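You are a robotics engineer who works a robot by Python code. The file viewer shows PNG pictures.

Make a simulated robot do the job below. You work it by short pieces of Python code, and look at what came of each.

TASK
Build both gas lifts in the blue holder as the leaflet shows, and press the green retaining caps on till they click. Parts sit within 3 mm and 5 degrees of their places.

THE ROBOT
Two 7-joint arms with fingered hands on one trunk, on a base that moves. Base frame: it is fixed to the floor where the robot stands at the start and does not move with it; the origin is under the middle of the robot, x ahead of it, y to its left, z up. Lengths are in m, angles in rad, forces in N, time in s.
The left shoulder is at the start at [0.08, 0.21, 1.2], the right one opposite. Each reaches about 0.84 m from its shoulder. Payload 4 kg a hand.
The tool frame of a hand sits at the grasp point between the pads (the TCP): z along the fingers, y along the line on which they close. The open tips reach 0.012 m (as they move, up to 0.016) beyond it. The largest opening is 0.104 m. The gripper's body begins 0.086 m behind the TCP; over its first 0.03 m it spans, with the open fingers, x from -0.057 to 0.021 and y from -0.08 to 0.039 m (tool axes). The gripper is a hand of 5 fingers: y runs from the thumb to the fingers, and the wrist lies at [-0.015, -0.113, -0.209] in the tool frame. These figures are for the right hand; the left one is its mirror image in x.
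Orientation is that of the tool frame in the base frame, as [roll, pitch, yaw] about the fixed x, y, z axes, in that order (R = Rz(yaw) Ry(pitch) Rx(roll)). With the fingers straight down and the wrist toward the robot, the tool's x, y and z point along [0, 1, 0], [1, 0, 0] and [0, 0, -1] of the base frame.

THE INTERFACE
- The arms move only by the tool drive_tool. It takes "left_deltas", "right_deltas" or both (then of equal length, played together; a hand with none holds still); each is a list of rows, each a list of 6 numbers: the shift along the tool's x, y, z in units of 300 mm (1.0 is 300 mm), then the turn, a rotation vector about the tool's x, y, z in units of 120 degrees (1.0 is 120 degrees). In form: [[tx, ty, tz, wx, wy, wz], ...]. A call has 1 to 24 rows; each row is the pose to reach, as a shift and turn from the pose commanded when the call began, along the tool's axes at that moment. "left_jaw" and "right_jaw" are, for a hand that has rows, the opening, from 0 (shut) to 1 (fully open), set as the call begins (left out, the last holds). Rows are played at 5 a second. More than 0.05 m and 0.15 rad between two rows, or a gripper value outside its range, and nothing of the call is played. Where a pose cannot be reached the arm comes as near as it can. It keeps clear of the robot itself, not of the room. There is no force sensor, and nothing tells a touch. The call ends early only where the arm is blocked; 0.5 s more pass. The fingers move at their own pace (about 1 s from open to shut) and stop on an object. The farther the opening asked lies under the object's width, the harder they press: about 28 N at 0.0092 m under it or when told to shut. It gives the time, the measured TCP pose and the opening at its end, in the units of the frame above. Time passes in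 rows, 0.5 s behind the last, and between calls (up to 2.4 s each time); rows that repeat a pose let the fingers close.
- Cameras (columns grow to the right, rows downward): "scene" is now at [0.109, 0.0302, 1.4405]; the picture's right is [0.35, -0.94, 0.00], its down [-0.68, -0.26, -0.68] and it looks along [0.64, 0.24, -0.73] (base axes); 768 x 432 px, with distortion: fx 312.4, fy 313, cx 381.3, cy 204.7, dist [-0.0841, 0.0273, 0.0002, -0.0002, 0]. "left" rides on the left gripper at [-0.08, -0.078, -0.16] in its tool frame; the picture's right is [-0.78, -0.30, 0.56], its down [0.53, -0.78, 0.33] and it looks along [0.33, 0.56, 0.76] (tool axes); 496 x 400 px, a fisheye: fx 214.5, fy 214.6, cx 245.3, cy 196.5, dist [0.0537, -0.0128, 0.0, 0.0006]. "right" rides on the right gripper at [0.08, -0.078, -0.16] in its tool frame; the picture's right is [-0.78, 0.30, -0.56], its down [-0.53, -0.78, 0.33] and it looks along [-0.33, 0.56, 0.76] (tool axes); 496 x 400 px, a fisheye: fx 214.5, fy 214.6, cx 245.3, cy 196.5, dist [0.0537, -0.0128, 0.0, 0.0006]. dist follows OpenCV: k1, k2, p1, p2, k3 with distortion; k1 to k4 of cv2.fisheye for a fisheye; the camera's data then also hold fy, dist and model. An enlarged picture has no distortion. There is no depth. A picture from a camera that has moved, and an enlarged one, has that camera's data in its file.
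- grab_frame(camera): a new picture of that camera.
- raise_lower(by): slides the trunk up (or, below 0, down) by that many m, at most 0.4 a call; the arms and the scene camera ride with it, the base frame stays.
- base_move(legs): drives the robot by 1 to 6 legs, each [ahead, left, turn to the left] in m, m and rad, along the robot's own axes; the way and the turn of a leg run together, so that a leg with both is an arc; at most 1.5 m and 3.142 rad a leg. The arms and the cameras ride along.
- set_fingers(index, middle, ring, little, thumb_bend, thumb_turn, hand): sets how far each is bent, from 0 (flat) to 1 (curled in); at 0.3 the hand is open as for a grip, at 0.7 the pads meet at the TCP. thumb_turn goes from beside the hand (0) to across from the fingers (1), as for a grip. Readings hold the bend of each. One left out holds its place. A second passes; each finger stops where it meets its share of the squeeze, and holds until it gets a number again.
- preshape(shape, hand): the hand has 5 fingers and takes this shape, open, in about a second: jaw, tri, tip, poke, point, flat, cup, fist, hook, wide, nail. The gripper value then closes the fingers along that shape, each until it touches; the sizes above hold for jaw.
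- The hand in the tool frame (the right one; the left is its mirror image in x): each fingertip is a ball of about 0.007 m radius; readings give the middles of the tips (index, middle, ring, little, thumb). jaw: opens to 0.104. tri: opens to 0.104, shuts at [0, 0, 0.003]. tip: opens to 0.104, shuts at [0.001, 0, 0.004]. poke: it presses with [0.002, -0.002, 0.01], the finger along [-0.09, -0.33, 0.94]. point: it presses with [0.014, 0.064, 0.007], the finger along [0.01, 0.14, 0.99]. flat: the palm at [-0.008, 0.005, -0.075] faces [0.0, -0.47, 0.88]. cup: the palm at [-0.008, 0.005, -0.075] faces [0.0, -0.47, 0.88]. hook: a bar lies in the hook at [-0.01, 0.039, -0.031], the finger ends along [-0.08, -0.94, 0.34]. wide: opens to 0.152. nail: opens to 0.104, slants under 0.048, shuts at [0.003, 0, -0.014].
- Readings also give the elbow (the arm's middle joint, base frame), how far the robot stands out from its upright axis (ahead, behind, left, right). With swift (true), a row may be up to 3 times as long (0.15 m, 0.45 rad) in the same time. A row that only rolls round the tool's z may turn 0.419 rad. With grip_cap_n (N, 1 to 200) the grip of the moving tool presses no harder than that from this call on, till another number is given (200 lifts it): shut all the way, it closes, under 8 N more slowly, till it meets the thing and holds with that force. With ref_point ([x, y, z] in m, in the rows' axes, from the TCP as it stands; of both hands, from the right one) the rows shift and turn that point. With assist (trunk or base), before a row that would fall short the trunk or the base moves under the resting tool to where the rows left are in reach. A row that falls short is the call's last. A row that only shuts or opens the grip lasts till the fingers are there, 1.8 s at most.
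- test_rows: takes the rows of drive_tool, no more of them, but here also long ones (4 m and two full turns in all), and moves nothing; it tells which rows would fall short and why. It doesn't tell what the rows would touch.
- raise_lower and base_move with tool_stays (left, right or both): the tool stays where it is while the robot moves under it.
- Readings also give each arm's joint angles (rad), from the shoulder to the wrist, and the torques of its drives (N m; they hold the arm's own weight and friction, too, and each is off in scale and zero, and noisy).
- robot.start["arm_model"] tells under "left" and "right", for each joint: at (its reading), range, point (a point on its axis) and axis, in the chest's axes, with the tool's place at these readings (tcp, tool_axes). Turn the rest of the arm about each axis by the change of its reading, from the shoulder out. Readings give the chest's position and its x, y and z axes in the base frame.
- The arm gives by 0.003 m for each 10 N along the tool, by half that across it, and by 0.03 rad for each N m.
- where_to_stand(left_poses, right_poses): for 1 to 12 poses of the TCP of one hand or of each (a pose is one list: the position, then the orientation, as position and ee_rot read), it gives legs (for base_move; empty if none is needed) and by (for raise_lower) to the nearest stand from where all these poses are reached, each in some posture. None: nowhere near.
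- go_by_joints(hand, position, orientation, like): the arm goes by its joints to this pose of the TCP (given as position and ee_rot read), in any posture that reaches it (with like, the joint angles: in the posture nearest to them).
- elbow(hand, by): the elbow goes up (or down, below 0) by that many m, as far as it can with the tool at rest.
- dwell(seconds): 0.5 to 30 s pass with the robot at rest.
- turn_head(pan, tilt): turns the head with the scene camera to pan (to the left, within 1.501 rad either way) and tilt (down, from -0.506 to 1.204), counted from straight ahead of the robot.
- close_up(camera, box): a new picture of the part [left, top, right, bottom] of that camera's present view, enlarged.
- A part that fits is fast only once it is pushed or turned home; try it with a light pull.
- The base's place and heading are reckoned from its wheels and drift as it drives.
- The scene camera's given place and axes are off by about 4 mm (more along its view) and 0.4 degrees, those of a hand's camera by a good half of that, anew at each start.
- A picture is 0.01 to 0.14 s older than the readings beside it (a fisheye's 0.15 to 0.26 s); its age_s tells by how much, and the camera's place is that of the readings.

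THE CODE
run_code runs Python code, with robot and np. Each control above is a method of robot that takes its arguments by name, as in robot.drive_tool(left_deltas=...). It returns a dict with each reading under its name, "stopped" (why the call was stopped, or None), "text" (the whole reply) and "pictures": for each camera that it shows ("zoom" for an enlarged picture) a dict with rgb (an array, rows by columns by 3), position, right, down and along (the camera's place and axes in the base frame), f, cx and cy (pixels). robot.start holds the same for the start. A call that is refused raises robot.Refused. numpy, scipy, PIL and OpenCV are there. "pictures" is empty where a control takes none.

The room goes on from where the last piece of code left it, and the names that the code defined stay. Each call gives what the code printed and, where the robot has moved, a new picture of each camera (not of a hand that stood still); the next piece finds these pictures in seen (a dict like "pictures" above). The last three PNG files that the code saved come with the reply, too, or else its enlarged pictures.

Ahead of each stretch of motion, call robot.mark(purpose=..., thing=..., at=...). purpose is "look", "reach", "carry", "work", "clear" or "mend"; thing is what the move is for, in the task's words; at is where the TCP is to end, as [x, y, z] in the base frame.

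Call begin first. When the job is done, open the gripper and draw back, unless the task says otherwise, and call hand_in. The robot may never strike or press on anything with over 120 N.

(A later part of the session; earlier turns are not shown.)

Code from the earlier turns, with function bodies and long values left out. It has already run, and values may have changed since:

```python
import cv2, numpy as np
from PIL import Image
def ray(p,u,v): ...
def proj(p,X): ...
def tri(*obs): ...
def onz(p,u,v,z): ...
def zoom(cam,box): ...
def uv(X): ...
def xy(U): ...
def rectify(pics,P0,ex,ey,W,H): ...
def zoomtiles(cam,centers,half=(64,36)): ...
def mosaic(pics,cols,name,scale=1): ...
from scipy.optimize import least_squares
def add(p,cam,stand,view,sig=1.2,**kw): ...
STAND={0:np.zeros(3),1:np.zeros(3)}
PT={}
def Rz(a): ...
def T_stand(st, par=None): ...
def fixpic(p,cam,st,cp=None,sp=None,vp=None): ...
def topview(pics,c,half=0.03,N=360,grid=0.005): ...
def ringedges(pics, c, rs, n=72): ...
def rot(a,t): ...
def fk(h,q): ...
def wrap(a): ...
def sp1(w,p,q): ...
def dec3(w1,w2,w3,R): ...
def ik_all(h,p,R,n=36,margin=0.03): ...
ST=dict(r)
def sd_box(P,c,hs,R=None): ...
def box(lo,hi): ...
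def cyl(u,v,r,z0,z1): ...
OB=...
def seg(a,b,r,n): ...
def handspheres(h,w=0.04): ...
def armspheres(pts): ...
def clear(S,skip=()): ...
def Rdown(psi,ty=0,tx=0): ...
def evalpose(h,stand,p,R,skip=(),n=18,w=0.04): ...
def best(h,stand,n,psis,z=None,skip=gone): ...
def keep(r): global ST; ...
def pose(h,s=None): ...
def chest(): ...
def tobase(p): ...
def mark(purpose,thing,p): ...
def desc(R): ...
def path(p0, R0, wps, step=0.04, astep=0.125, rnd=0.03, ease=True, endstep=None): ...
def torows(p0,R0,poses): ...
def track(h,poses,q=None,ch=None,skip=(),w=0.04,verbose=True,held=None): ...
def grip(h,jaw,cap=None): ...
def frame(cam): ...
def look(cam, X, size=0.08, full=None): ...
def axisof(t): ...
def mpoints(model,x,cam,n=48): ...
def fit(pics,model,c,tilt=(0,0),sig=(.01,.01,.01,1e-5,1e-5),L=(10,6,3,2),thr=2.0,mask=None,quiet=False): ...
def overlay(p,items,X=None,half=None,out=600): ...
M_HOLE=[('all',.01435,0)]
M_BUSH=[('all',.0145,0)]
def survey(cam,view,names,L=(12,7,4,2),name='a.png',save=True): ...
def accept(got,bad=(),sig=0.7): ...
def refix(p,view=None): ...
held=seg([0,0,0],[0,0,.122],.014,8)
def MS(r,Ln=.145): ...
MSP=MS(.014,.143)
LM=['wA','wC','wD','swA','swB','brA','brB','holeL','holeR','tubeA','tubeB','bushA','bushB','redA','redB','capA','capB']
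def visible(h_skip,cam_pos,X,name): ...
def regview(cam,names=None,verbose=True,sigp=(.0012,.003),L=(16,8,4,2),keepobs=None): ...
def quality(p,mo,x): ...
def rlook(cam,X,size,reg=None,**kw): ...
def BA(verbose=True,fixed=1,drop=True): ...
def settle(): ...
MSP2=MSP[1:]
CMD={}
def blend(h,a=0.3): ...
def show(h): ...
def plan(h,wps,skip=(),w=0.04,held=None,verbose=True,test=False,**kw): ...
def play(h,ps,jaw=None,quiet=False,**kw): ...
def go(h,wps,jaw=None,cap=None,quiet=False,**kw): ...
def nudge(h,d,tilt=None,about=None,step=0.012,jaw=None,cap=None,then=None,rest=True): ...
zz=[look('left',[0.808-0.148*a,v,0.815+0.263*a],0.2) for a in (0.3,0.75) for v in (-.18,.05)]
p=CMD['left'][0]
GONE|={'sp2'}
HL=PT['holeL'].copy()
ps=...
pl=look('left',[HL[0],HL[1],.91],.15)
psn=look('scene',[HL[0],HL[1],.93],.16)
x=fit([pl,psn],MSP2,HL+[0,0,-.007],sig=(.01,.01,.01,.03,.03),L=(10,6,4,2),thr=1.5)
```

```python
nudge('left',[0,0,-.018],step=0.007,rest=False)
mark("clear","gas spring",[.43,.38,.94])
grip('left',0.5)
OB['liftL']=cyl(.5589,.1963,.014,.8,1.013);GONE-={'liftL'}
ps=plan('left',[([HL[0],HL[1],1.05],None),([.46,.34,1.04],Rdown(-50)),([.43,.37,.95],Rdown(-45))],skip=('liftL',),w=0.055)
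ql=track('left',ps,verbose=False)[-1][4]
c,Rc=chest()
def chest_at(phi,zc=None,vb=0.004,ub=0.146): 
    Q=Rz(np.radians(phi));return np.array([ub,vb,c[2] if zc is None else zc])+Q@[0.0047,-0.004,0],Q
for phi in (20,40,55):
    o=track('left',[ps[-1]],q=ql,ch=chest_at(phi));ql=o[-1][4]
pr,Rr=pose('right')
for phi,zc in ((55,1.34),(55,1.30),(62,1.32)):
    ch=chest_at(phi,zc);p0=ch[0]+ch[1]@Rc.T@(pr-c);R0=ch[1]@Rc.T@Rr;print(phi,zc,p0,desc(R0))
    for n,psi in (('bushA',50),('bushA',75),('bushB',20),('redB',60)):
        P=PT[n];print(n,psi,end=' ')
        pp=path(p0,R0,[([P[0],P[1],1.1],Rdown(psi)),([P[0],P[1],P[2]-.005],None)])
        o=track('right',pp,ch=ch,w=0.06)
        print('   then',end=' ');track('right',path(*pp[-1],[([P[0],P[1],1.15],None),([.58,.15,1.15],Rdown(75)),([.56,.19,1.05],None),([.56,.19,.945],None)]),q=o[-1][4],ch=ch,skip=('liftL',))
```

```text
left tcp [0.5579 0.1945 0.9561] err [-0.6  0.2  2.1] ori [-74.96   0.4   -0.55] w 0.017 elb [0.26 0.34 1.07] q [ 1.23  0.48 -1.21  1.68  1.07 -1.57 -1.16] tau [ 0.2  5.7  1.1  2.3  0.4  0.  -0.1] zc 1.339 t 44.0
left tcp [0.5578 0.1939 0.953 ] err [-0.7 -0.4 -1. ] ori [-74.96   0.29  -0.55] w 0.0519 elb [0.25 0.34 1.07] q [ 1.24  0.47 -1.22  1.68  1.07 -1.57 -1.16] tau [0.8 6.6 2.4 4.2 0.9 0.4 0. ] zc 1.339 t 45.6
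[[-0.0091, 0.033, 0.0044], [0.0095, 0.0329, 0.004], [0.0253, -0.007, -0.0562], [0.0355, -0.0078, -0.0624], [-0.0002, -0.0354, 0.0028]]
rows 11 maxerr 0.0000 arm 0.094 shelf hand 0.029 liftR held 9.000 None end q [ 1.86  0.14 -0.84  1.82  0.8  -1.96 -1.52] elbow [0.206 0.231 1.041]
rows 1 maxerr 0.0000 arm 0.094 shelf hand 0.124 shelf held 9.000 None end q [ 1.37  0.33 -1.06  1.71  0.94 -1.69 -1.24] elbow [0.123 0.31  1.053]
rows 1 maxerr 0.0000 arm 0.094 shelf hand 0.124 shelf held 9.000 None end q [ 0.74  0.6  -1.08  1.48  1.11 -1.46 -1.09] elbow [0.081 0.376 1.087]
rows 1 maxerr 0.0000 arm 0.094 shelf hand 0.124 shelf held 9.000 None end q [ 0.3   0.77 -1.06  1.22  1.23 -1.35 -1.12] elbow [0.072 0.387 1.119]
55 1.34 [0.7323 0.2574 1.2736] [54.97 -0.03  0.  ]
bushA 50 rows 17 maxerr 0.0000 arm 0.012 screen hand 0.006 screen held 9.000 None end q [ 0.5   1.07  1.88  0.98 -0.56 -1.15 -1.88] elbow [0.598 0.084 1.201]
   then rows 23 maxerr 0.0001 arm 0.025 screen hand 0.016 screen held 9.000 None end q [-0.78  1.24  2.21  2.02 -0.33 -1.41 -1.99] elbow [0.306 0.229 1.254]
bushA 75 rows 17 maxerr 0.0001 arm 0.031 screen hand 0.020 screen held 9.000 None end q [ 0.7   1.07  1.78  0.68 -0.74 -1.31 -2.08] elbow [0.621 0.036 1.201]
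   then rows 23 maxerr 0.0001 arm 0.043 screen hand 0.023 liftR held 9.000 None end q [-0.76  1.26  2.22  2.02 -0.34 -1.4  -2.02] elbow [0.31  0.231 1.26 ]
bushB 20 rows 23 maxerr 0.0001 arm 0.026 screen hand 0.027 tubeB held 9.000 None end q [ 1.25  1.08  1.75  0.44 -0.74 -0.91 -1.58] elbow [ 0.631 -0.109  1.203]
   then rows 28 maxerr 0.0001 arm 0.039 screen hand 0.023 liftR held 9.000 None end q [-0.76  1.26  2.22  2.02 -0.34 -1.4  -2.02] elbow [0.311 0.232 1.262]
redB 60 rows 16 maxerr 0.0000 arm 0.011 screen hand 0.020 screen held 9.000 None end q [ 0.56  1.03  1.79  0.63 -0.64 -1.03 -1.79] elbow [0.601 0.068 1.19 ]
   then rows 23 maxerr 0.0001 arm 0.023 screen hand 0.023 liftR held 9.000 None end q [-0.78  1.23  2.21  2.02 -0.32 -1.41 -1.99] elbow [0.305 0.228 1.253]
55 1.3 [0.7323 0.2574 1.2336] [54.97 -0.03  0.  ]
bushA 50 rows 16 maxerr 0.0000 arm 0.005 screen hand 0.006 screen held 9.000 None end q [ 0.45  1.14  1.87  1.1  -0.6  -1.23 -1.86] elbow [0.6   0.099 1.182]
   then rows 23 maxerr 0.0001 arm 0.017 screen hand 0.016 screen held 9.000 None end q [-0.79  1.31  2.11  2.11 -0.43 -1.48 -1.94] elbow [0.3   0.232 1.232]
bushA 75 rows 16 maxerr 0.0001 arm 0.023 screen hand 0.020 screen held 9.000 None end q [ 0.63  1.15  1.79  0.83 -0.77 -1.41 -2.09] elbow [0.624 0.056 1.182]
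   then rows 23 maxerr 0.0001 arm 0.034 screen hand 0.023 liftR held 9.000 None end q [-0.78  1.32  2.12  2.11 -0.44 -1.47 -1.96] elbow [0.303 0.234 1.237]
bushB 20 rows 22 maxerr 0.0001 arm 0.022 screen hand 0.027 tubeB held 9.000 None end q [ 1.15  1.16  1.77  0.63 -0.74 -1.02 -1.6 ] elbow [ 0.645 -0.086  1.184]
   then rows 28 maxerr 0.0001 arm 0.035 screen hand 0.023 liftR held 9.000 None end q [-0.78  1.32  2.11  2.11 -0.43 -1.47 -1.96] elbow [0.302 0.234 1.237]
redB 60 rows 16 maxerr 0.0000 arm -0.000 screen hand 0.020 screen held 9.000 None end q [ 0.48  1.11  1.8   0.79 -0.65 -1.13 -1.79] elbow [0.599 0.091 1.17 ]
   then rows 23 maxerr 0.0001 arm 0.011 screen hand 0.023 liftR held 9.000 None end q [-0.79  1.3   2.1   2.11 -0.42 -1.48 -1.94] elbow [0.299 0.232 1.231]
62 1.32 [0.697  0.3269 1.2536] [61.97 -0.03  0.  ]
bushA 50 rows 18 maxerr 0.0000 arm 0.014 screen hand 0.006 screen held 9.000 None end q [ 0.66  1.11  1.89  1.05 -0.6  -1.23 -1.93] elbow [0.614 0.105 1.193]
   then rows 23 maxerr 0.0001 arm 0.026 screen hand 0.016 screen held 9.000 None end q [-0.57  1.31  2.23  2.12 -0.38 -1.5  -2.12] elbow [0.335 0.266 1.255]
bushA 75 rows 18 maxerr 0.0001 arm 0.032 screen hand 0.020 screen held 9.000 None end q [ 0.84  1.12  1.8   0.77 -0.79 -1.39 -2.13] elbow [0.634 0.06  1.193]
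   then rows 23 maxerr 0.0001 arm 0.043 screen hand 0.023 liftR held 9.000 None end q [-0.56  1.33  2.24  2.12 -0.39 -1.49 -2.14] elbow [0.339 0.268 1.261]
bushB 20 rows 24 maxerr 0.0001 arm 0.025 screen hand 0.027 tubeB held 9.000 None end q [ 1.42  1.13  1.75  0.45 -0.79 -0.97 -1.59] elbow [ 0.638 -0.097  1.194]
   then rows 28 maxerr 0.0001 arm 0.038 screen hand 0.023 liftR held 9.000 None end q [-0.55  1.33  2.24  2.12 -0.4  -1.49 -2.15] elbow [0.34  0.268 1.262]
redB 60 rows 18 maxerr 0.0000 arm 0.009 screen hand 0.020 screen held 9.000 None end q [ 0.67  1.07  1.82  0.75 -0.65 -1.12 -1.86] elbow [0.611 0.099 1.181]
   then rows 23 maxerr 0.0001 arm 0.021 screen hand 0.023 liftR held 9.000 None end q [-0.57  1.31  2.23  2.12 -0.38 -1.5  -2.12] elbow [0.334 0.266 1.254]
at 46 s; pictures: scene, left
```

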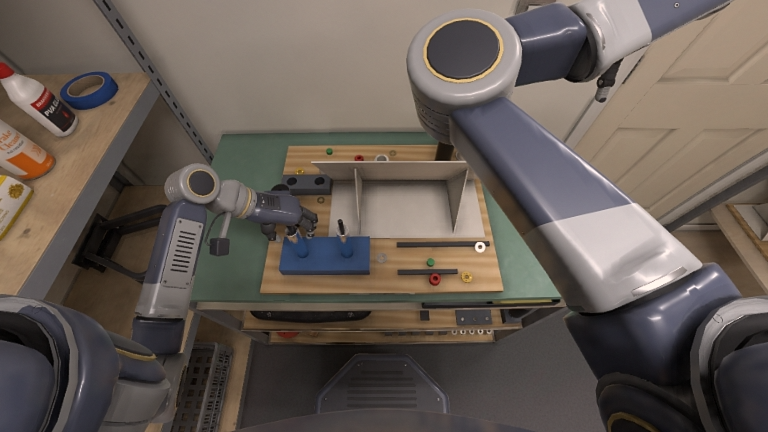

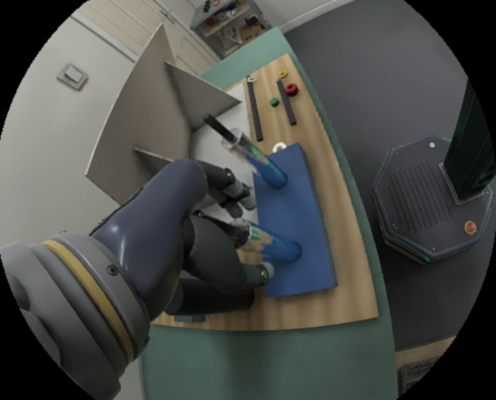

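```python
mark("clear","gas spring",[.47,.38,.97])
ps=plan('left',[([HL[0],HL[1],1.05],None),([.50,.33,1.04],Rdown(-50)),([.47,.38,.97],Rdown(-45))],skip=('liftL',),w=0.055)
play('left',ps);settle();blend('left')
c,Rc=chest()
def sols(h,ch,p,R,skip=(),n=36):
    out=[]
    for q in ik_all(h,ch[1].T@(np.array(p)-ch[0]),ch[1].T@R,n=n,margin=0.08):
        pts=fk(h,q)[2]@ch[1].T+ch[0];out.append((clear(armspheres(pts),tuple(skip)+tuple(GONE)),q,pts[3]))
    return out
for phi,zc,vb in ((55,1.34,0.0),(55,1.34,-0.04)):
    ch=chest_at(phi,zc,vb);print(phi,zc,vb)
    for n,psi in (('bushA',80),('bushB',25),('redB',70)):
        P=PT[n];S=[s for s in sols('right',ch,[P[0],P[1],P[2]-.005],Rdown(psi),n=18) if s[1][5]<0 and s[1][2]<0.3]
        for s in S: print(' ',n,'%.3f %s'%s[0],np.round(s[1],2),np.round(s[2],2))
```

```text
rows 10 maxerr 0.0001 arm 0.084 shelf hand 0.029 liftR held 9.000 None end q [ 1.81  0.35 -1.    1.76  0.99 -1.82 -1.29] elbow [0.19  0.296 1.054]
left tcp [0.4694 0.3819 0.9701] err [-0.6  1.9  0.1] ori [-44.82  -0.06   0.03] w 0.0516 elb [0.19 0.29 1.05] q [ 1.77  0.32 -0.92  1.77  0.95 -1.85 -1.32] tau [ 0.2  5.7  0.9  4.5  0.9  0.3 -0. ] zc 1.339 t 48.6
55 1.34 0.0
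  bushA 0.053 screen [ 1.37  1.2  -2.15  0.61  2.65 -0.85 -1.71] [ 0.62 -0.19  1.24]
  bushA 0.032 screen [ 1.42  1.1  -1.83  0.61  2.25 -0.91 -1.6 ] [ 0.6  -0.19  1.21]
  bushA 0.008 screen [ 1.43  1.   -1.51  0.61  1.89 -1.01 -1.54] [ 0.58 -0.19  1.18]
  bushA -0.012 screen [ 1.4   0.89 -1.15  0.61  1.54 -1.11 -1.53] [ 0.57 -0.17  1.15]
  bushA -0.028 screen [ 1.32  0.81 -0.77  0.61  1.22 -1.21 -1.55] [ 0.56 -0.14  1.12]
  bushA -0.038 screen [ 1.2   0.75 -0.35  0.61  0.9  -1.3  -1.6 ] [ 0.55 -0.11  1.11]
  bushA -0.039 screen [ 1.04  0.74  0.1   0.61  0.59 -1.38 -1.68] [ 0.56 -0.07  1.11]
  bushB 0.013 screen [ 1.7   1.12 -1.94  0.37  2.48 -0.67 -1.28] [ 0.56 -0.25  1.22]
  bushB 0.001 screen [ 1.71  1.06 -1.6   0.37  2.09 -0.72 -1.21] [ 0.55 -0.25  1.19]
  bushB -0.011 screen [ 1.7   1.   -1.25  0.37  1.72 -0.78 -1.18] [ 0.54 -0.24  1.17]
  bushB -0.021 screen [ 1.66  0.94 -0.89  0.37  1.38 -0.84 -1.19] [ 0.54 -0.22  1.15]
  bushB -0.026 screen [ 1.6   0.9  -0.51  0.37  1.05 -0.9  -1.22] [ 0.54 -0.2   1.14]
  bushB -0.025 screen [ 1.53  0.88 -0.11  0.37  0.74 -0.95 -1.27] [ 0.55 -0.18  1.13]
  bushB -0.021 screen [ 1.44  0.89  0.28  0.37  0.43 -0.98 -1.33] [ 0.57 -0.15  1.14]
  bushB -0.015 screen [-1.77 -0.92 -2.47  0.37  0.13 -1.   -1.4 ] [ 0.58 -0.14  1.14]
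  redB 0.044 screen [ 1.16  1.13 -2.17  0.47  2.76 -0.69 -1.55] [ 0.64 -0.13  1.22]
  redB 0.026 screen [ 1.19  1.06 -1.84  0.47  2.35 -0.73 -1.45] [ 0.62 -0.14  1.2 ]
  redB 0.007 screen [ 1.2   0.98 -1.51  0.47  1.96 -0.8  -1.38] [ 0.61 -0.14  1.17]
  redB -0.010 screen [ 1.18  0.9  -1.16  0.47  1.61 -0.88 -1.36] [ 0.59 -0.12  1.15]
  redB -0.024 screen [ 1.12  0.84 -0.78  0.47  1.27 -0.96 -1.37] [ 0.58 -0.1   1.13]
  redB -0.033 screen [ 1.03  0.79 -0.37  0.47  0.96 -1.03 -1.41] [ 0.57 -0.08  1.12]
  redB -0.036 screen [ 0.92  0.78  0.04  0.47  0.65 -1.09 -1.48] [ 0.57 -0.05  1.11]
55 1.34 -0.04
  bushA 0.056 screen [ 1.31  1.19 -2.13  0.64  2.63 -0.79 -1.63] [ 0.63 -0.21  1.24]
  bushA 0.033 screen [ 1.35  1.09 -1.82  0.64  2.22 -0.86 -1.52] [ 0.61 -0.22  1.21]
  bushA 0.009 screen [ 1.36  0.99 -1.49  0.64  1.85 -0.96 -1.46] [ 0.59 -0.21  1.17]
  bushA -0.013 screen [ 1.33  0.88 -1.14  0.64  1.51 -1.07 -1.45] [ 0.57 -0.19  1.14]
  bushA -0.030 screen [ 1.25  0.79 -0.75  0.64  1.19 -1.17 -1.47] [ 0.56 -0.17  1.12]
  bushA -0.039 screen [ 1.11  0.74 -0.32  0.64  0.88 -1.26 -1.53] [ 0.55 -0.13  1.1 ]
  bushA -0.041 screen [ 0.95  0.73  0.13  0.64  0.57 -1.34 -1.62] [ 0.55 -0.09  1.1 ]
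  bushB 0.033 screen [ 1.69  1.21 -2.22  0.56  2.73 -0.5  -1.23] [ 0.57 -0.3   1.24]
  bushB 0.019 screen [ 1.74  1.12 -1.91  0.56  2.27 -0.56 -1.08] [ 0.55 -0.3   1.22]
  bushB 0.003 screen [ 1.76  1.03 -1.58  0.56  1.86 -0.64 -1.  ] [ 0.53 -0.29  1.18]
  bushB -0.014 screen [ 1.74  0.93 -1.23  0.56  1.52 -0.74 -0.98] [ 0.53 -0.28  1.16]
  bushB -0.031 screen [ 1.68  0.85 -0.86  0.56  1.2  -0.83 -1.01] [ 0.52 -0.25  1.13]
  bushB -0.039 screen [ 1.57  0.79 -0.45  0.56  0.9  -0.92 -1.07] [ 0.53 -0.22  1.12]
  bushB -0.036 screen [ 1.44  0.77 -0.02  0.56  0.62 -0.98 -1.16] [ 0.54 -0.19  1.11]
  redB 0.045 screen [ 1.06  1.12 -2.15  0.44  2.75 -0.66 -1.48] [ 0.64 -0.14  1.22]
  redB 0.028 screen [ 1.1   1.06 -1.83  0.44  2.33 -0.7  -1.38] [ 0.63 -0.15  1.2 ]
  redB 0.010 screen [ 1.11  0.98 -1.49  0.44  1.95 -0.76 -1.32] [ 0.61 -0.15  1.17]
  redB -0.007 screen [ 1.08  0.91 -1.13  0.44  1.59 -0.84 -1.3 ] [ 0.6  -0.14  1.15]
  redB -0.021 screen [ 1.02  0.85 -0.76  0.44  1.26 -0.91 -1.32] [ 0.58 -0.12  1.13]
  redB -0.030 screen [ 0.94  0.81 -0.36  0.44  0.94 -0.98 -1.36] [ 0.57 -0.1   1.12]
  redB -0.033 screen [ 0.83  0.79  0.06  0.44  0.64 -1.03 -1.42] [ 0.57 -0.07  1.12]
at 49 s; pictures: scene, left
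```

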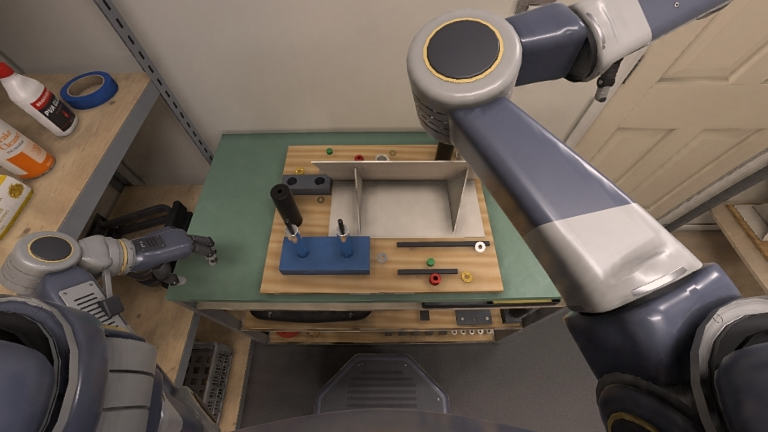

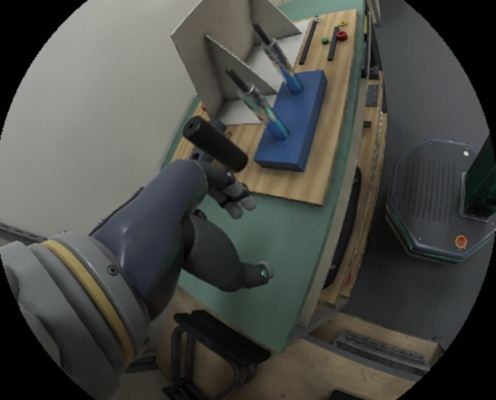

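```python
ch=chest_at(60,1.34,-0.03,0.155)
def cycle(q0,ch,verbose=True):
    q=q0;cur=(np.array([PT['bushB'][0],PT['bushB'][1],.85]),Rdown(25))
    legs=[('toL',[([.90,-.257,1.15],None),([.57,.15,1.15],Rdown(70)),([.559,.196,1.05],None),([.559,.196,.945],None)],('liftL',)),
     ('bushA',[([.559,.196,1.14],None),([.85,.0,1.14],Rdown(80)),([.855,.001,.85],None)],('liftL',)),
     ('toR',[([.855,0,1.15],None),([.56,.086,1.15],Rdown(70)),([.56,.086,.945],None)],('liftR',)),
     ('redB',[([.56,.086,1.14],None),([.88,.07,1.14],Rdown(70)),([.88,.07,.825],None)],('liftR',)),
     ('toL',[([.88,.07,1.14],None),([.559,.196,1.13],Rdown(70)),([.559,.196,.98],None)],('liftL',)),
     ('redA',[([.559,.196,1.06],None),([.5,-.05,1.05],Rdown(80)),([.5,-.13,.9],None),([.5,-.13,.825],None)],('liftL',)),
     ('wA',[([.5,-.13,.95],None),([.56,0,.95],Rdown(10)),([.56,0,.815],None)],()),
     ('wB',[([.56,0,.95],None),([.56,-.2,.95],Rdown(90)),([.587,-.256,.82],None)],())]
    for n,w,sk in legs:
        pp=path(*cur,w);print('  ',n,end=' ');o=track('right',pp,q=q,ch=ch,skip=sk+tuple(GONE),w=0.04);q=o[-1][4];cur=pp[-1]
S=sols('right',ch,[PT['bushB'][0],PT['bushB'][1],.85],Rdown(25),n=36)
for sg in (1,-1):
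    s=min([s for s in S if s[1][5]*sg>0 and s[1][1]>0],key=lambda s:abs(s[1][2]+2.1));print('%.3f %s'%s[0],np.round(s[1],2));cycle(s[1],ch)
```

```text
-0.033 screen [ 1.79  0.84 -0.7   0.55 -2.03  0.9   2.04]
   toL rows 28 maxerr 0.0221 arm -0.025 screen hand 0.028 tubeB held 9.000 None end q [-0.15 -0.17  0.37  2.03 -2.85  1.26  2.77] elbow [ 0.35  -0.128  1.047]
   bushA rows 23 maxerr 0.0132 arm -0.045 screen hand 0.025 screen held 9.000 None end q [ 1.29  0.69 -0.36  0.72 -2.25  1.32  1.59] elbow [ 0.552 -0.116  1.097]
   toR rows 22 maxerr 0.0103 arm -0.038 screen hand 0.028 screen held 9.000 None end q [ 1.67 -0.51 -0.6   2.17 -2.8   1.57  1.84] elbow [0.246 0.018 1.086]
   redB rows 23 maxerr 0.0063 arm -0.033 screen hand 0.025 screen held 9.000 None end q [ 1.2   0.76 -0.66  0.58 -2.03  0.99  1.82] elbow [ 0.572 -0.109  1.111]
   toL rows 22 maxerr 0.0046 arm -0.032 screen hand 0.035 screen held 9.000 None end q [-0.27 -0.11  0.5   2.11 -2.86  1.4   2.8 ] elbow [ 0.36  -0.113  1.044]
   redA rows 16 maxerr 0.0003 arm 0.102 screen hand 0.032 liftR held 9.000 None end q [ 0.56 -0.57  0.87  1.68 -2.07  1.5   1.23] elbow [ 0.222 -0.134  1.095]
   wA rows 18 maxerr 0.0069 arm 0.089 liftR hand 0.007 holder held 9.000 None end q [ 1.81 -0.83 -0.27  1.87 -2.72  0.63  2.05] elbow [0.21  0.092 1.152]
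   wB rows 20 maxerr 0.0077 arm 0.036 screen hand 0.003 butR held 9.000 None end q [-0.41 -0.59  1.8   1.12 -2.01  1.68  0.98] elbow [ 0.345 -0.225  1.087]
-0.033 screen [ 1.79  0.84 -0.7   0.55  1.11 -0.9  -1.1 ]
   toL rows 28 maxerr 0.0001 arm -0.025 screen hand 0.028 tubeB held 9.000 None end q [ 1.87  0.6  -2.05  2.03  0.42 -1.07  0.19] elbow [ 0.491 -0.208  1.098]
   bushA rows 23 maxerr 0.0000 arm -0.029 screen hand 0.025 screen held 9.000 None end q [ 1.49  0.79 -0.94  0.72  1.3  -1.17 -1.47] elbow [ 0.561 -0.168  1.12 ]
   toR rows 22 maxerr 0.0000 arm -0.022 screen hand 0.028 screen held 9.000 None end q [ 1.75 -0.54 -0.64  2.17  0.32 -1.59 -1.35] elbow [0.247 0.033 1.091]
   redB rows 23 maxerr 0.0001 arm -0.032 screen hand 0.025 screen held 9.000 None end q [ 1.22  0.76 -0.71  0.58  1.15 -0.98 -1.31] elbow [ 0.574 -0.113  1.113]
   toL rows 22 maxerr 0.0001 arm -0.030 screen hand 0.035 screen held 9.000 None end q [ 1.87  0.5  -1.92  2.11  0.44 -1.24  0.09] elbow [ 0.472 -0.189  1.08 ]
   redA rows 16 maxerr 0.1879 arm -0.015 screen hand 0.032 liftR held 9.000 None end q [ 1.87  1.43 -2.57  1.79 -0.98  0.16  1.79] elbow [ 0.579 -0.293  1.313]
   wA rows 18 maxerr 0.1851 arm -0.000 screen hand 0.007 holder held 9.000 None end q [ 1.87  0.94 -2.57  1.87 -0.16 -1.19  1.87] elbow [ 0.547 -0.258  1.176]
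   wB rows 20 maxerr 0.3070 arm -0.018 screen hand 0.003 butR held 9.000 None end q [ 1.87  1.59 -2.57  1.77 -2.36 -0.15  3.  ] elbow [ 0.579 -0.293  1.363]
at 49 s; pictures: none, as the robot has not moved
```

```python
def cycle(ch):
    pr,Rr=pose('right');cur=(ch[0]+ch[1]@Rc.T@(pr-c),ch[1]@Rc.T@Rr);q=np.array(ST['right_joint angles'])
    legs=[('bushA',[([.855,.001,1.14],Rdown(80)),([.855,.001,.85],None)],()),
     ('toL',[([.855,0,1.15],None),([.58,.17,1.15],Rdown(70)),([.559,.196,1.05],None),([.559,.196,.945],None)],('liftL',)),
     ('bushB',[([.559,.196,1.14],None),([.88,-.257,1.16],Rdown(25)),([.903,-.257,1.0],None),([.903,-.257,.85],None)],('liftL',)),
     ('toR',[([.903,-.257,1.15],None),([.56,.086,1.15],Rdown(70)),([.56,.086,.945],None)],('liftR',)),
     ('redB',[([.56,.086,1.14],None),([.88,.07,1.14],Rdown(80)),([.88,.07,.825],None)],('liftR',)),
     ('toL',[([.88,.07,1.14],None),([.559,.196,1.13],Rdown(70)),([.559,.196,.98],None)],('liftL',)),
     ('redA',[([.559,.196,1.06],None),([.5,-.05,1.05],Rdown(60)),([.5,-.13,.9],None),([.5,-.13,.825],None)],('liftL',))]
    for n,w,sk in legs:
        pp=path(*cur,w);print('  ',n,end=' ');o=track('right',pp,q=q,ch=ch,skip=sk+tuple(GONE),w=0.05);q=o[-1][4];cur=pp[-1]
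for phi,zc,vb in ((45,1.34,-0.03),(55,1.34,-0.03),(55,1.37,-0.02)):
    print(phi,zc,vb);cycle(chest_at(phi,zc,vb,0.155))
```

```text
45 1.34 -0.03
   bushA rows 14 maxerr 0.0000 arm 0.029 screen hand 0.025 screen held 9.000 None end q [ 0.42  1.07  1.75  0.61 -0.74 -1.26 -2.  ] elbow [ 0.606 -0.01   1.201]
   toL rows 23 maxerr 0.0001 arm 0.040 screen hand 0.029 liftR held 9.000 None end q [-1.14  1.19  2.06  1.86 -0.36 -1.18 -1.58] elbow [0.25  0.134 1.237]
   bushB rows 29 maxerr 0.0001 arm 0.030 screen hand 0.028 tubeB held 9.000 None end q [ 0.84  1.09  1.8   0.63 -0.68 -0.96 -1.64] elbow [ 0.634 -0.12   1.205]
   toR rows 27 maxerr 0.0001 arm 0.042 screen hand 0.027 screen held 9.000 None end q [-0.88  1.24  2.27  2.07 -0.28 -1.44 -2.04] elbow [0.321 0.16  1.254]
   redB rows 23 maxerr 0.0005 arm 0.024 screen hand 0.027 screen held 9.000 None end q [ 0.61  1.04  1.66  0.03 -0.88 -0.97 -1.69] elbow [ 0.617 -0.059  1.189]
   toL rows 22 maxerr 0.0001 arm 0.034 screen hand 0.032 liftR held 9.000 None end q [-1.13  1.29  2.01  1.93 -0.46 -1.22 -1.58] elbow [0.25  0.143 1.266]
   redA rows 16 maxerr 0.0029 arm 0.074 screen hand 0.032 liftR held 9.000 None end q [ 0.1   0.82  2.57  1.81 -0.3  -1.75 -2.9 ] elbow [0.538 0.03  1.148]
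55 1.34 -0.03
   bushA rows 16 maxerr 0.0000 arm 0.035 screen hand 0.025 screen held 9.000 None end q [ 0.62  1.08  1.8   0.7  -0.76 -1.33 -2.1 ] elbow [0.623 0.022 1.203]
   toL rows 23 maxerr 0.0001 arm 0.046 screen hand 0.029 liftR held 9.000 None end q [-0.96  1.22  2.17  1.98 -0.3  -1.24 -1.73] elbow [0.264 0.176 1.249]
   bushB rows 29 maxerr 0.0001 arm 0.036 screen hand 0.028 tubeB held 9.000 None end q [ 1.13  1.1   1.83  0.59 -0.73 -0.99 -1.69] elbow [ 0.648 -0.112  1.209]
   toR rows 27 maxerr 0.0001 arm 0.049 screen hand 0.027 screen held 9.000 None end q [-0.55  1.28  2.37  2.15 -0.3  -1.53 -2.28] elbow [0.381 0.206 1.269]
   redB rows 23 maxerr 0.0001 arm 0.031 screen hand 0.027 screen held 9.000 None end q [ 0.68  1.05  1.81  0.34 -0.86 -1.09 -1.89] elbow [0.626 0.004 1.196]
   toL rows 22 maxerr 0.0001 arm 0.042 screen hand 0.032 liftR held 9.000 None end q [-0.93  1.36  2.12  2.05 -0.42 -1.26 -1.77] elbow [0.27  0.189 1.287]
   redA rows 16 maxerr 0.0145 arm 0.041 screen hand 0.032 liftR held 9.000 None end q [ 0.49  0.77  2.47  1.77 -0.4  -1.81 -3.  ] elbow [0.568 0.024 1.135]
55 1.37 -0.02
   bushA rows 17 maxerr 0.0001 arm 0.043 screen hand 0.025 screen held 9.000 None end q [ 0.71  1.02  1.78  0.56 -0.76 -1.26 -2.1 ] elbow [0.624 0.006 1.217]
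   toL rows 23 maxerr 0.0001 arm 0.055 screen hand 0.029 liftR held 9.000 None end q [-0.91  1.2   2.26  1.92 -0.22 -1.21 -1.84] elbow [0.279 0.19  1.273]
   bushB rows 29 maxerr 0.0001 arm 0.035 screen hand 0.028 tubeB held 9.000 None end q [ 1.26  1.04  1.77  0.38 -0.75 -0.9  -1.65] elbow [ 0.633 -0.133  1.22 ]
   toR rows 27 maxerr 0.0001 arm 0.049 screen hand 0.027 screen held 9.000 None end q [-0.49  1.22  2.45  2.07 -0.25 -1.52 -2.36] elbow [0.4   0.21  1.282]
   redB rows 23 maxerr 0.0009 arm 0.036 screen hand 0.027 screen held 9.000 None end q [ 0.88  0.98  1.72  0.03 -0.91 -0.98 -1.81] elbow [ 0.626 -0.035  1.205]
   toL rows 22 maxerr 0.0001 arm 0.048 screen hand 0.032 liftR held 9.000 None end q [-0.89  1.31  2.22  2.01 -0.33 -1.24 -1.86] elbow [0.282 0.201 1.305]
   redA rows 16 maxerr 0.0119 arm 0.057 screen hand 0.032 liftR held 9.000 None end q [ 0.54  0.71  2.45  1.64 -0.38 -1.75 -2.99] elbow [0.562 0.019 1.153]
at 49 s; pictures: none, as the robot has not moved
```

```python
regview('left',keepobs='l6')
mark("reach","white bush",[.73,.22,1.27])
r=keep(robot.base_move(legs=[[-0.0126,-0.0286,0.96]],tool_stays='left'));print(r['robot x, y, heading'],r['stands out'])
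keep(robot.turn_head(pan=-0.9,tilt=1.0))
STAND[2]=np.zeros(3);CUR=2
for h in ('left','right'): CMD[h]=pose(h);show(h)
print(chest())
```

```text
left reg [-0.8  0.6 -0.5 -0.  -0.7 -0.1] brA:0.2 tubeA:0.2 redA:0.2 capA:0.2
[0.1542, 0.0171, 1.281] [0.618, 0.27, 0.34, 0.392]
left tcp [0.4707 0.3798 0.9685] err [0. 0. 0.] ori [-45.22   0.29   0.09] w 0.0516 elb [0.12 0.38 1.15] q [ 0.16  0.94 -0.98  0.96  1.34 -1.35 -1.21] tau [ 0.6 13.8  3.3  4.2  0.9  0.2 -0.1] zc 1.340 t 58.6
right tcp [0.7321 0.2206 1.2717] err [0. 0. 0.] ori [54.87 -0.11  0.15] w 0.1037 elb [0.4  0.21 1.39] q [-0.43  1.76  1.24  1.57 -1.17 -1.62 -1.09] tau [ 0.4 15.2 -6.7 -0.3  0.7  0.6  0. ] zc 1.340 t 58.6
(array([ 0.1516, -0.0279,  1.3402]), array([[ 0.5773, -0.8165,  0.002 ],
       [ 0.8165,  0.5773,  0.0026],
       [-0.0033,  0.0002,  1.    ]]))
at 59 s; pictures: scene, right, 254_zoom.png, 255_zoom.png, 256_zoom.png
```

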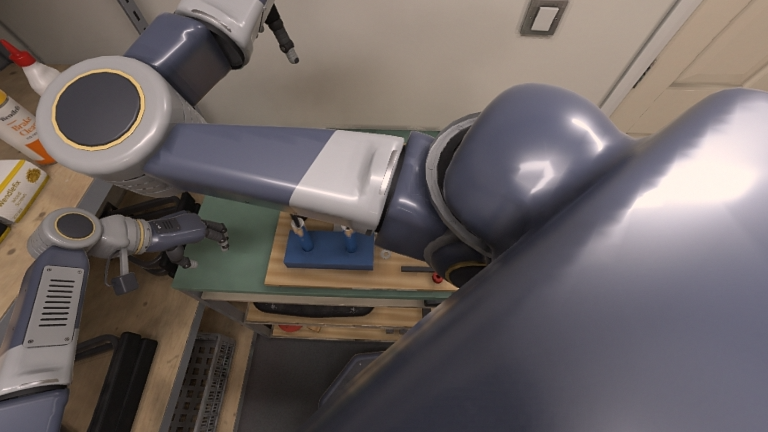

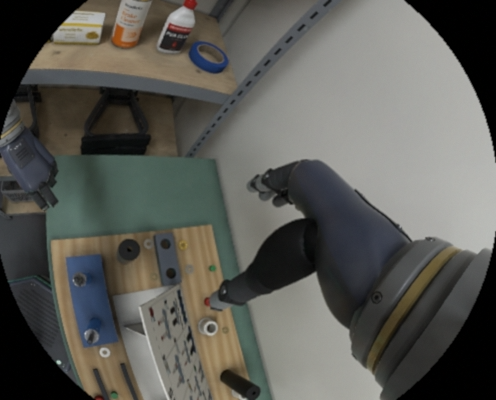

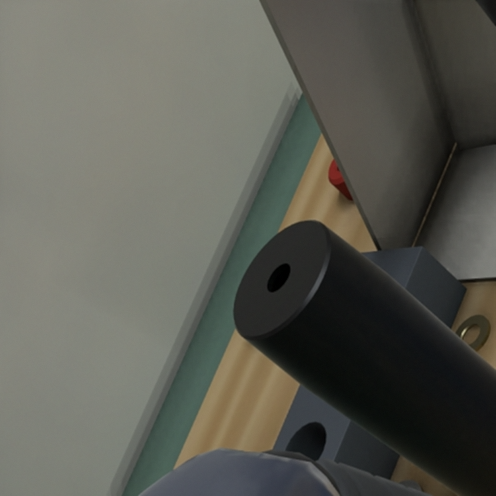

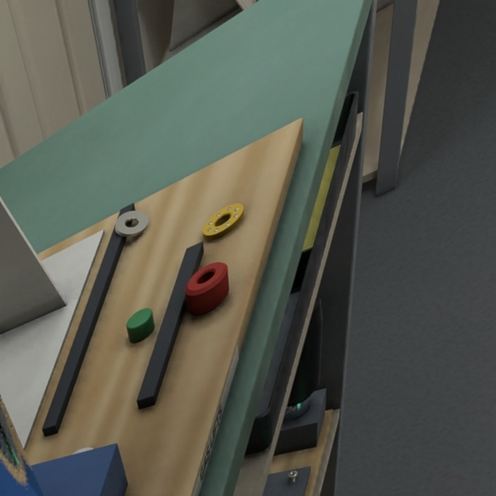

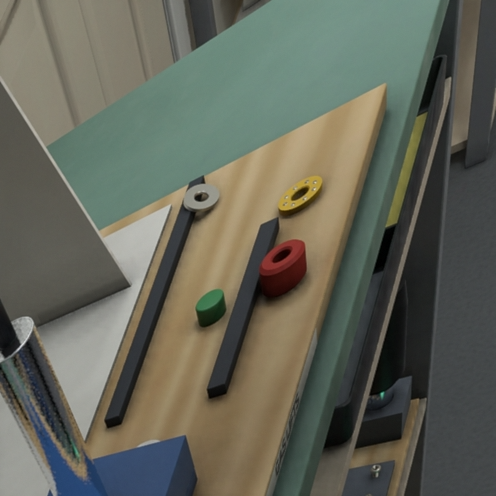

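```python
g1=survey('right','r2',['wA','wC','wD','swA','swB','brB','tubeA','bushA','capB','tubeB'],L=(24,14,8,4,2),name='a.png')
g2=survey('left','l7',['brA','redA','capA','tubeA','swA'],L=(24,14,8,4,2),name='b.png')
```

```text
wA [-1.7  5.3  0. ]; wC [-4.6 10.5  0. ]; wD [-1.5  1.3  0. ]; swA [1.1 9.2 0. ]; swB [-0.7 10.7  0. ]; brB [-5.2 10.  -0. ]; tubeA [ -1.5 -10.5   0. ]; bushA [-1.3 10.1 -0. ]; capB [-4.1 11.4  0. ]; tubeB [14.8 -0.5  0. ]; 
a.png tile 300 300
brA [ 1.1 13.5 -0. ]; redA [-8.8  6.6 -0. ]; capA [1.8 5.5 0. ]; tubeA [9.6 2.9 0. ]; swA [ 5.7 -1.5 -0. ]; 
b.png tile 300 300
at 59 s; pictures: a.png, b.png
```

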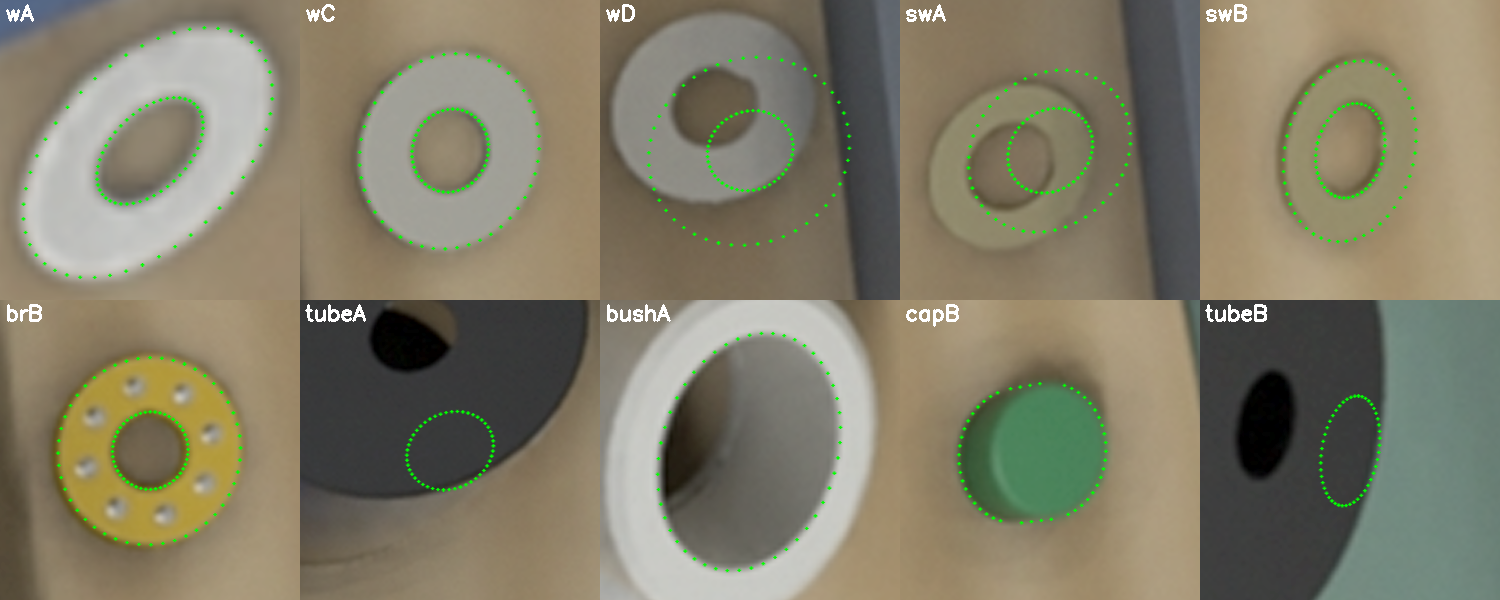

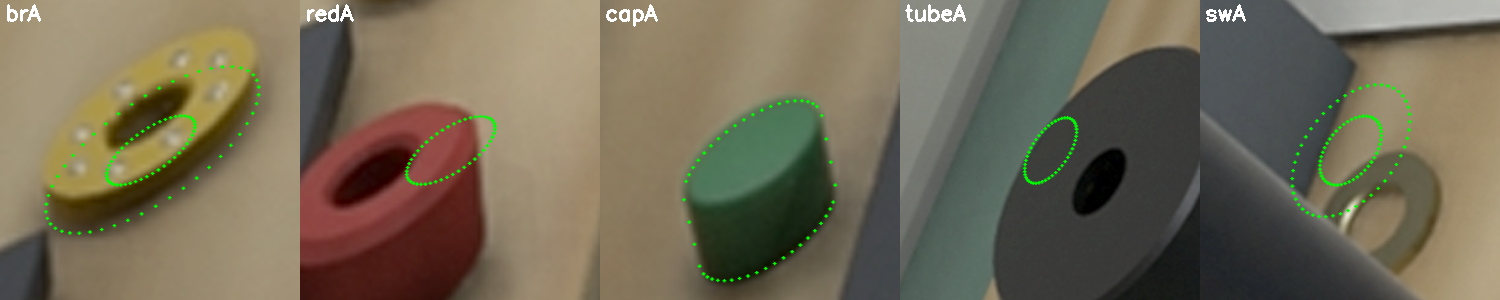

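```python
def solve_stand(gs,names):
    L=[g[n] for g in gs for n in g if (g[n][1],n) in names]
    f=lambda s:np.concatenate([proj(fixpic(o[0],o[1],CUR,sp=s),PT[o[4]])[0]-[o[5],o[6]] for o in L])
    s=least_squares(f,STAND[CUR],loss='soft_l1');STAND[CUR]=s.x;print(s.x,np.round(s.fun,1))
solve_stand([g1,g2],{('right',n) for n in ('wA','wC','swB','brB','bushA','capB')}|{('left','capA')})
regview('right',keepobs='r2');regview('left',keepobs='l7');regview('scene',['wA','redA'],keepobs='s3');BA();print(STAND)
for h in ('left','right'): CMD[h]=pose(h);show(h)
# the two springs as they stand
M_SPR2=[((-130,130),.0139,0),('sil',.014,-.09,.014,-.004),('sil',.005,.006,.005,.038)]
pls=[];its=[]
rl=regview('left',['brA','redA','capA','tubeA'],verbose=False);rr_=regview('right',['wA','wC','wD','swA','brB','tubeA'],verbose=False)
for H in (PT['holeL'],PT['holeR']):
    a=rlook('left',[H[0],H[1],.94],.17,reg=rl);b=rlook('right',[H[0],H[1],.94],.12,reg=rr_)
    x=fit([a,b],M_SPR2,[H[0],H[1],.968],sig=(.01,.01,.01,.02,.02),L=(8,4,2));pls+=[overlay(a,[(M_SPR2,x)],out=350),overlay(b,[(M_SPR2,x)],out=350)]
mosaic(pls,4,'a.png')
```

```text
[ 0.0012  0.0035 -0.0161] [ 0.5 -0.4  0.9  0.4 -0.2 -0.8 -0.3  0.1 -0.  -0.4  0.2  0.1  1.6 -0.8]
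right reg [ 0.   0.2  0.5  0.1 -0.1  0.2] wC:1.1 wD:0.1 swA:0.3 swB:0.3 brB:0.6 tubeA:0.2 bushA:0.3 capB:0.3
left reg [-0.1 -0.6 -0.2  0.9 -0.5  3. ] brA:0.2 tubeA:0.2 redA:0.2 capA:0.3
scene reg [ 0.2  0.2  0.  -0.3  2.   2.3] wA:0.5 redA:0.5
BA rms 0.35 outliers [('l0', 'wD')]
{'scene': array([-1.4,  0.6,  0.2, -7.4, -2.5, -3.8]), 'left': array([-2.6,  1.9, -2.8,  3.8,  0.7, -3.5]), 'right': array([ 0.3, -0.2,  1.8,  0.4, -0.4, -1.4])} holes [0.5594 0.1961 0.8483] [0.5608 0.086  0.8483] wA [0.5612 0.0002 0.8162] swB [ 0.9155 -0.0338  0.8159]
{0: array([ 0.0034, -0.0015,  0.0076]), 1: array([-0., -0.,  0.]), 2: array([ 0.0008,  0.0034, -0.0184])}
left tcp [0.4784 0.3745 0.9685] err [0. 0. 0.] ori [-46.28   0.29   0.09] w 0.0516 elb [0.12 0.38 1.15] q [ 0.16  0.94 -0.98  0.96  1.34 -1.35 -1.21] tau [ 0.6 13.8  3.3  4.2  0.9  0.2 -0.1] zc 1.340 t 58.6
right tcp [0.7368 0.2105 1.2717] err [0. 0. 0.] ori [53.82 -0.11  0.15] w 0.1037 elb [0.41 0.2  1.39] q [-0.43  1.76  1.24  1.57 -1.17 -1.62 -1.09] tau [ 0.4 15.2 -6.7 -0.3  0.7  0.6  0. ] zc 1.340 t 58.6
fit [0.5595 0.1956 0.969 ] tilt deg [ 0.1  -0.22] inl 184/220 med 0.27
fit [0.5603 0.0858 0.9692] tilt deg [ 0.   -0.13] inl 191/220 med 0.31
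a.png tile 350 350
at 59 s; pictures: a.png
```

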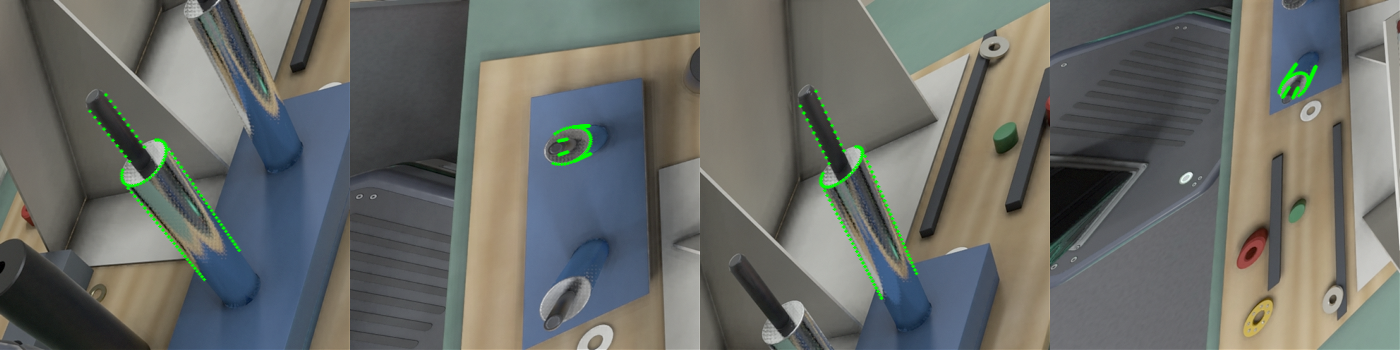

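```python
LM=[n for n in LM if not n.startswith('hole')]
TOP={'L':np.array([.5595,.1957,.969]),'R':np.array([.5604,.0858,.969])}
def now(h,skip=()):
    c,Rc=chest();pts=fk(h,np.array(ST[h+'_joint angles']))[2]@Rc.T+c;print('arm clearance now %.3f %s'%clear(armspheres(pts),tuple(skip)+tuple(GONE)))
P=PT['bushA'];print(P)
mark("reach","white bush",[P[0],P[1],.85])
keep(robot.preshape(shape='tri',hand='right'))
ps=plan('right',[([P[0]-.005,P[1]+.01,1.14],Rdown(80)),([P[0],P[1],1.0],None)],w=0.066,test=True)
play('right',ps,jaw=0.63);now('right')
ps=plan('right',[([P[0],P[1],.85],None)],w=0.066,test=True)
```

```text
[0.8559 0.0016 0.8544]
rows 12 maxerr 0.0000 arm 0.124 wall hand 0.103 screen held 9.000 None end q [ 0.45  1.34  1.7   1.04 -0.85 -1.62 -2.03] elbow [0.617 0.065 1.274]
every row is in reach
right tcp [0.8557 0.0019 1.0004] err [-0.2  0.3  0.4] ori [79.73  0.   -0.09] w 0.0651 elb [0.62 0.06 1.27] q [ 0.44  1.33  1.68  1.06 -0.82 -1.64 -2.03] tau [ 0.3 18.4 -5.2  1.8  0.7 -0.4  0. ] zc 1.341 t 63.0
arm clearance now 0.125 wall
rows 6 maxerr 0.0000 arm 0.031 screen hand 0.026 screen held 9.000 None end q [ 0.62  1.07  1.75  0.63 -0.74 -1.31 -2.06] elbow [0.616 0.011 1.2  ]
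every row is in reach
at 63 s; pictures: scene, right
```

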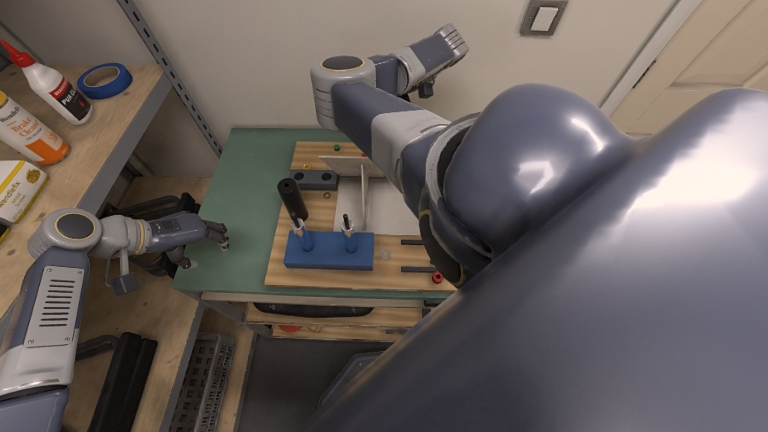

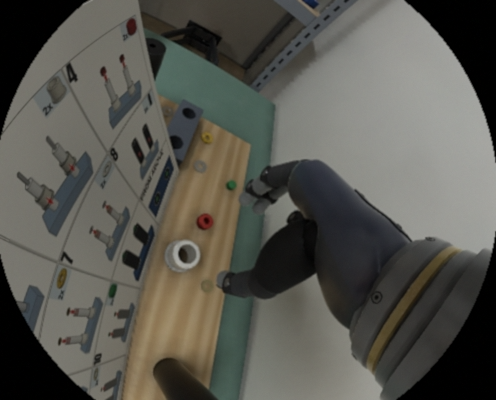

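```python
blend('right',0.5)
go('right',[([P[0],P[1],.885],Rdown(80))],step=0.035);settle();now('right')
rg=regview('right',keepobs='r3');BA()
M_BUSH2=[('all',.0145,0),('far',.021,-.0015),('sil',.021,-.034,.021,-.003),('near',.024,-.040)]
pr=look('right',PT['bushA'],.10);x=fit([pr],M_BUSH,PT['bushA'],sig=(.01,.01,1e-5,1e-5,1e-5),L=(10,6,3,2));print(PT['bushA'],pose('right')[0])
tp,tR=pose('right');tips=np.array(ST['right_fingertips'])@tR.T+tp
pl=look('right',[.72,.05,.97],.16)
mosaic([overlay(pr,[(M_BUSH2,x),(None,tips)],out=500),overlay(pl,[],out=500)],2,'a.png')
```

```text
right tcp [ 0.8545 -0.0001  0.886 ] err [-1.4 -1.7  1. ] ori [79.84 -0.06 -0.15] w 0.0651 elb [0.61 0.03 1.22] q [ 0.55  1.13  1.75  0.8  -0.74 -1.41 -2.07] tau [-0.1 17.7 -3.3  2.1  0.7 -0.4 -0. ] zc 1.339 t 64.4
arm clearance now 0.050 screen
right reg [-1.   1.  -0.4 -0.2 -0.6  0.8] wC:1.1 brB:0.9 bushA:0.1
BA rms 0.35 outliers [('l0', 'wD')]
{'scene': array([-1.3,  0.5, -0. , -7.1, -3.3, -4.2]), 'left': array([-2.8,  1.8, -3.5,  3.3,  0.3, -3.8]), 'right': array([-0.4, -0.5,  1.2,  1.3, -0.2, -1.9])} holes [0.5593 0.1965 0.8492] [0.5607 0.0864 0.8492] wA [0.5612 0.0007 0.8171] swB [ 0.9152 -0.0329  0.817 ]
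fit [0.8558 0.0026 0.8556] tilt deg [0. 0.] inl 28/48 med 0.83
[0.8556 0.0024 0.8556] [ 0.8551 -0.0001  0.8858]
a.png tile 500 500
at 65 s; pictures: scene, right, a.png
```

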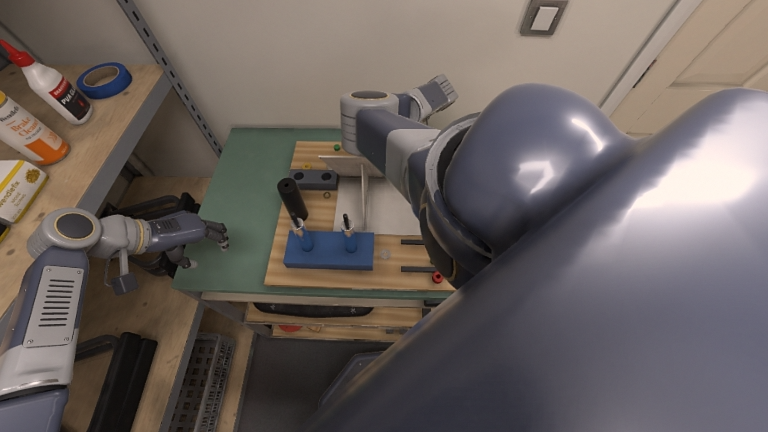

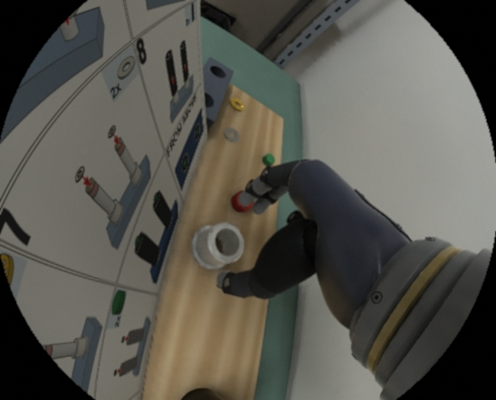

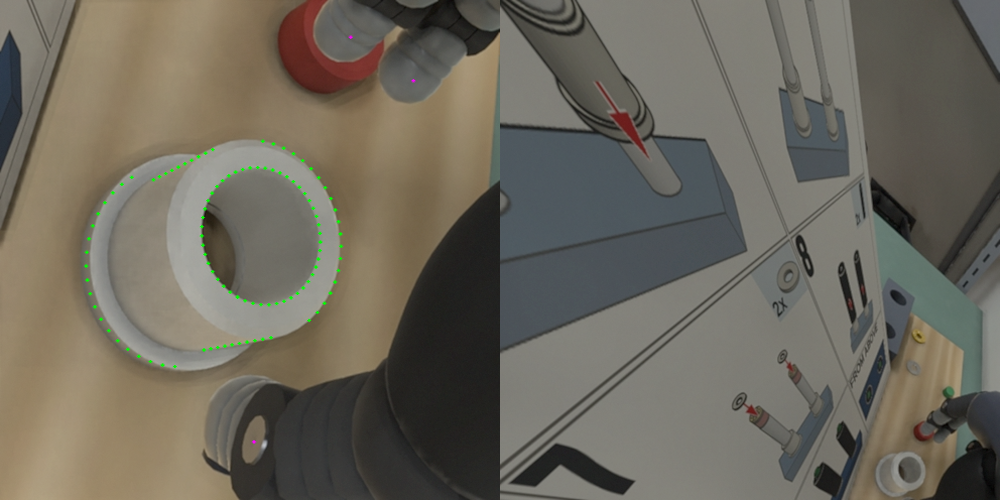

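```python
blend('right',0.4)
go('right',[([x[0],x[1]-.0005,.850],Rdown(80))],step=0.02);now('right')
grip('right',0.0,cap=12)
mark("carry","white bush",[*TOP['L'][:2],.945])
GONE|={'bushA'};LM.remove('bushA')
go('right',[([x[0],x[1],.93],None)],step=0.025);settle()
tp,tR=pose('right');pr=look('right',tp-[0,0,.012],.10)
xb=fit([pr],M_BUSH2,tp+[0,0,.005],sig=(.01,.01,.003,.05,.05),L=(14,8,4,2));print(tR.T@(xb[:3]-tp))
mosaic([overlay(pr,[(M_BUSH2,xb)],out=500)],1,'a.png')
```

```text
right tcp [0.8554 0.0017 0.8485] err [-0.4 -0.5 -1.5] ori [79.82  0.06 -0.03] w 0.0651 elb [0.61 0.01 1.2 ] q [ 0.61  1.07  1.74  0.65 -0.72 -1.32 -2.05] tau [-0.1 17.6 -2.3  2.3  0.8 -0.5 -0. ] zc 1.339 t 65.9
arm clearance now 0.029 screen
right tcp [0.8551 0.0018 0.8484] err [-0.7 -0.4 -1.6] ori [79.82  0.06 -0.03] w 0.0348 elb [0.61 0.01 1.2 ] q [ 0.61  1.07  1.74  0.65 -0.72 -1.32 -2.05] tau [ 0.4 18.2 -2.8  1.9  0.7 -0.4  0. ] zc 1.339 t 68.0
[[0.0087, 0.0233, 0.0041], [-0.0095, 0.0241, 0.0041], [-0.0257, -0.0073, -0.0614], [-0.0354, -0.0075, -0.0668], [-0.0001, -0.0269, 0.0031]]
right tcp [0.8564 0.0008 0.9308] err [ 0.7 -1.9  0.8] ori [79.82  0.06 -0.03] w 0.0344 elb [0.62 0.05 1.24] q [ 0.5   1.21  1.72  0.91 -0.76 -1.51 -2.05] tau [ 0.7 17.8 -4.5  1.6  0.6 -0.5  0.1] zc 1.340 t 69.3
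fit [0.8555 0.0006 0.9365] tilt deg [2.4  0.89] inl 75/108 med 0.42
[ 0.001  -0.0002 -0.0062]
a.png tile 500 500
at 70 s; pictures: scene, right, a.png
```

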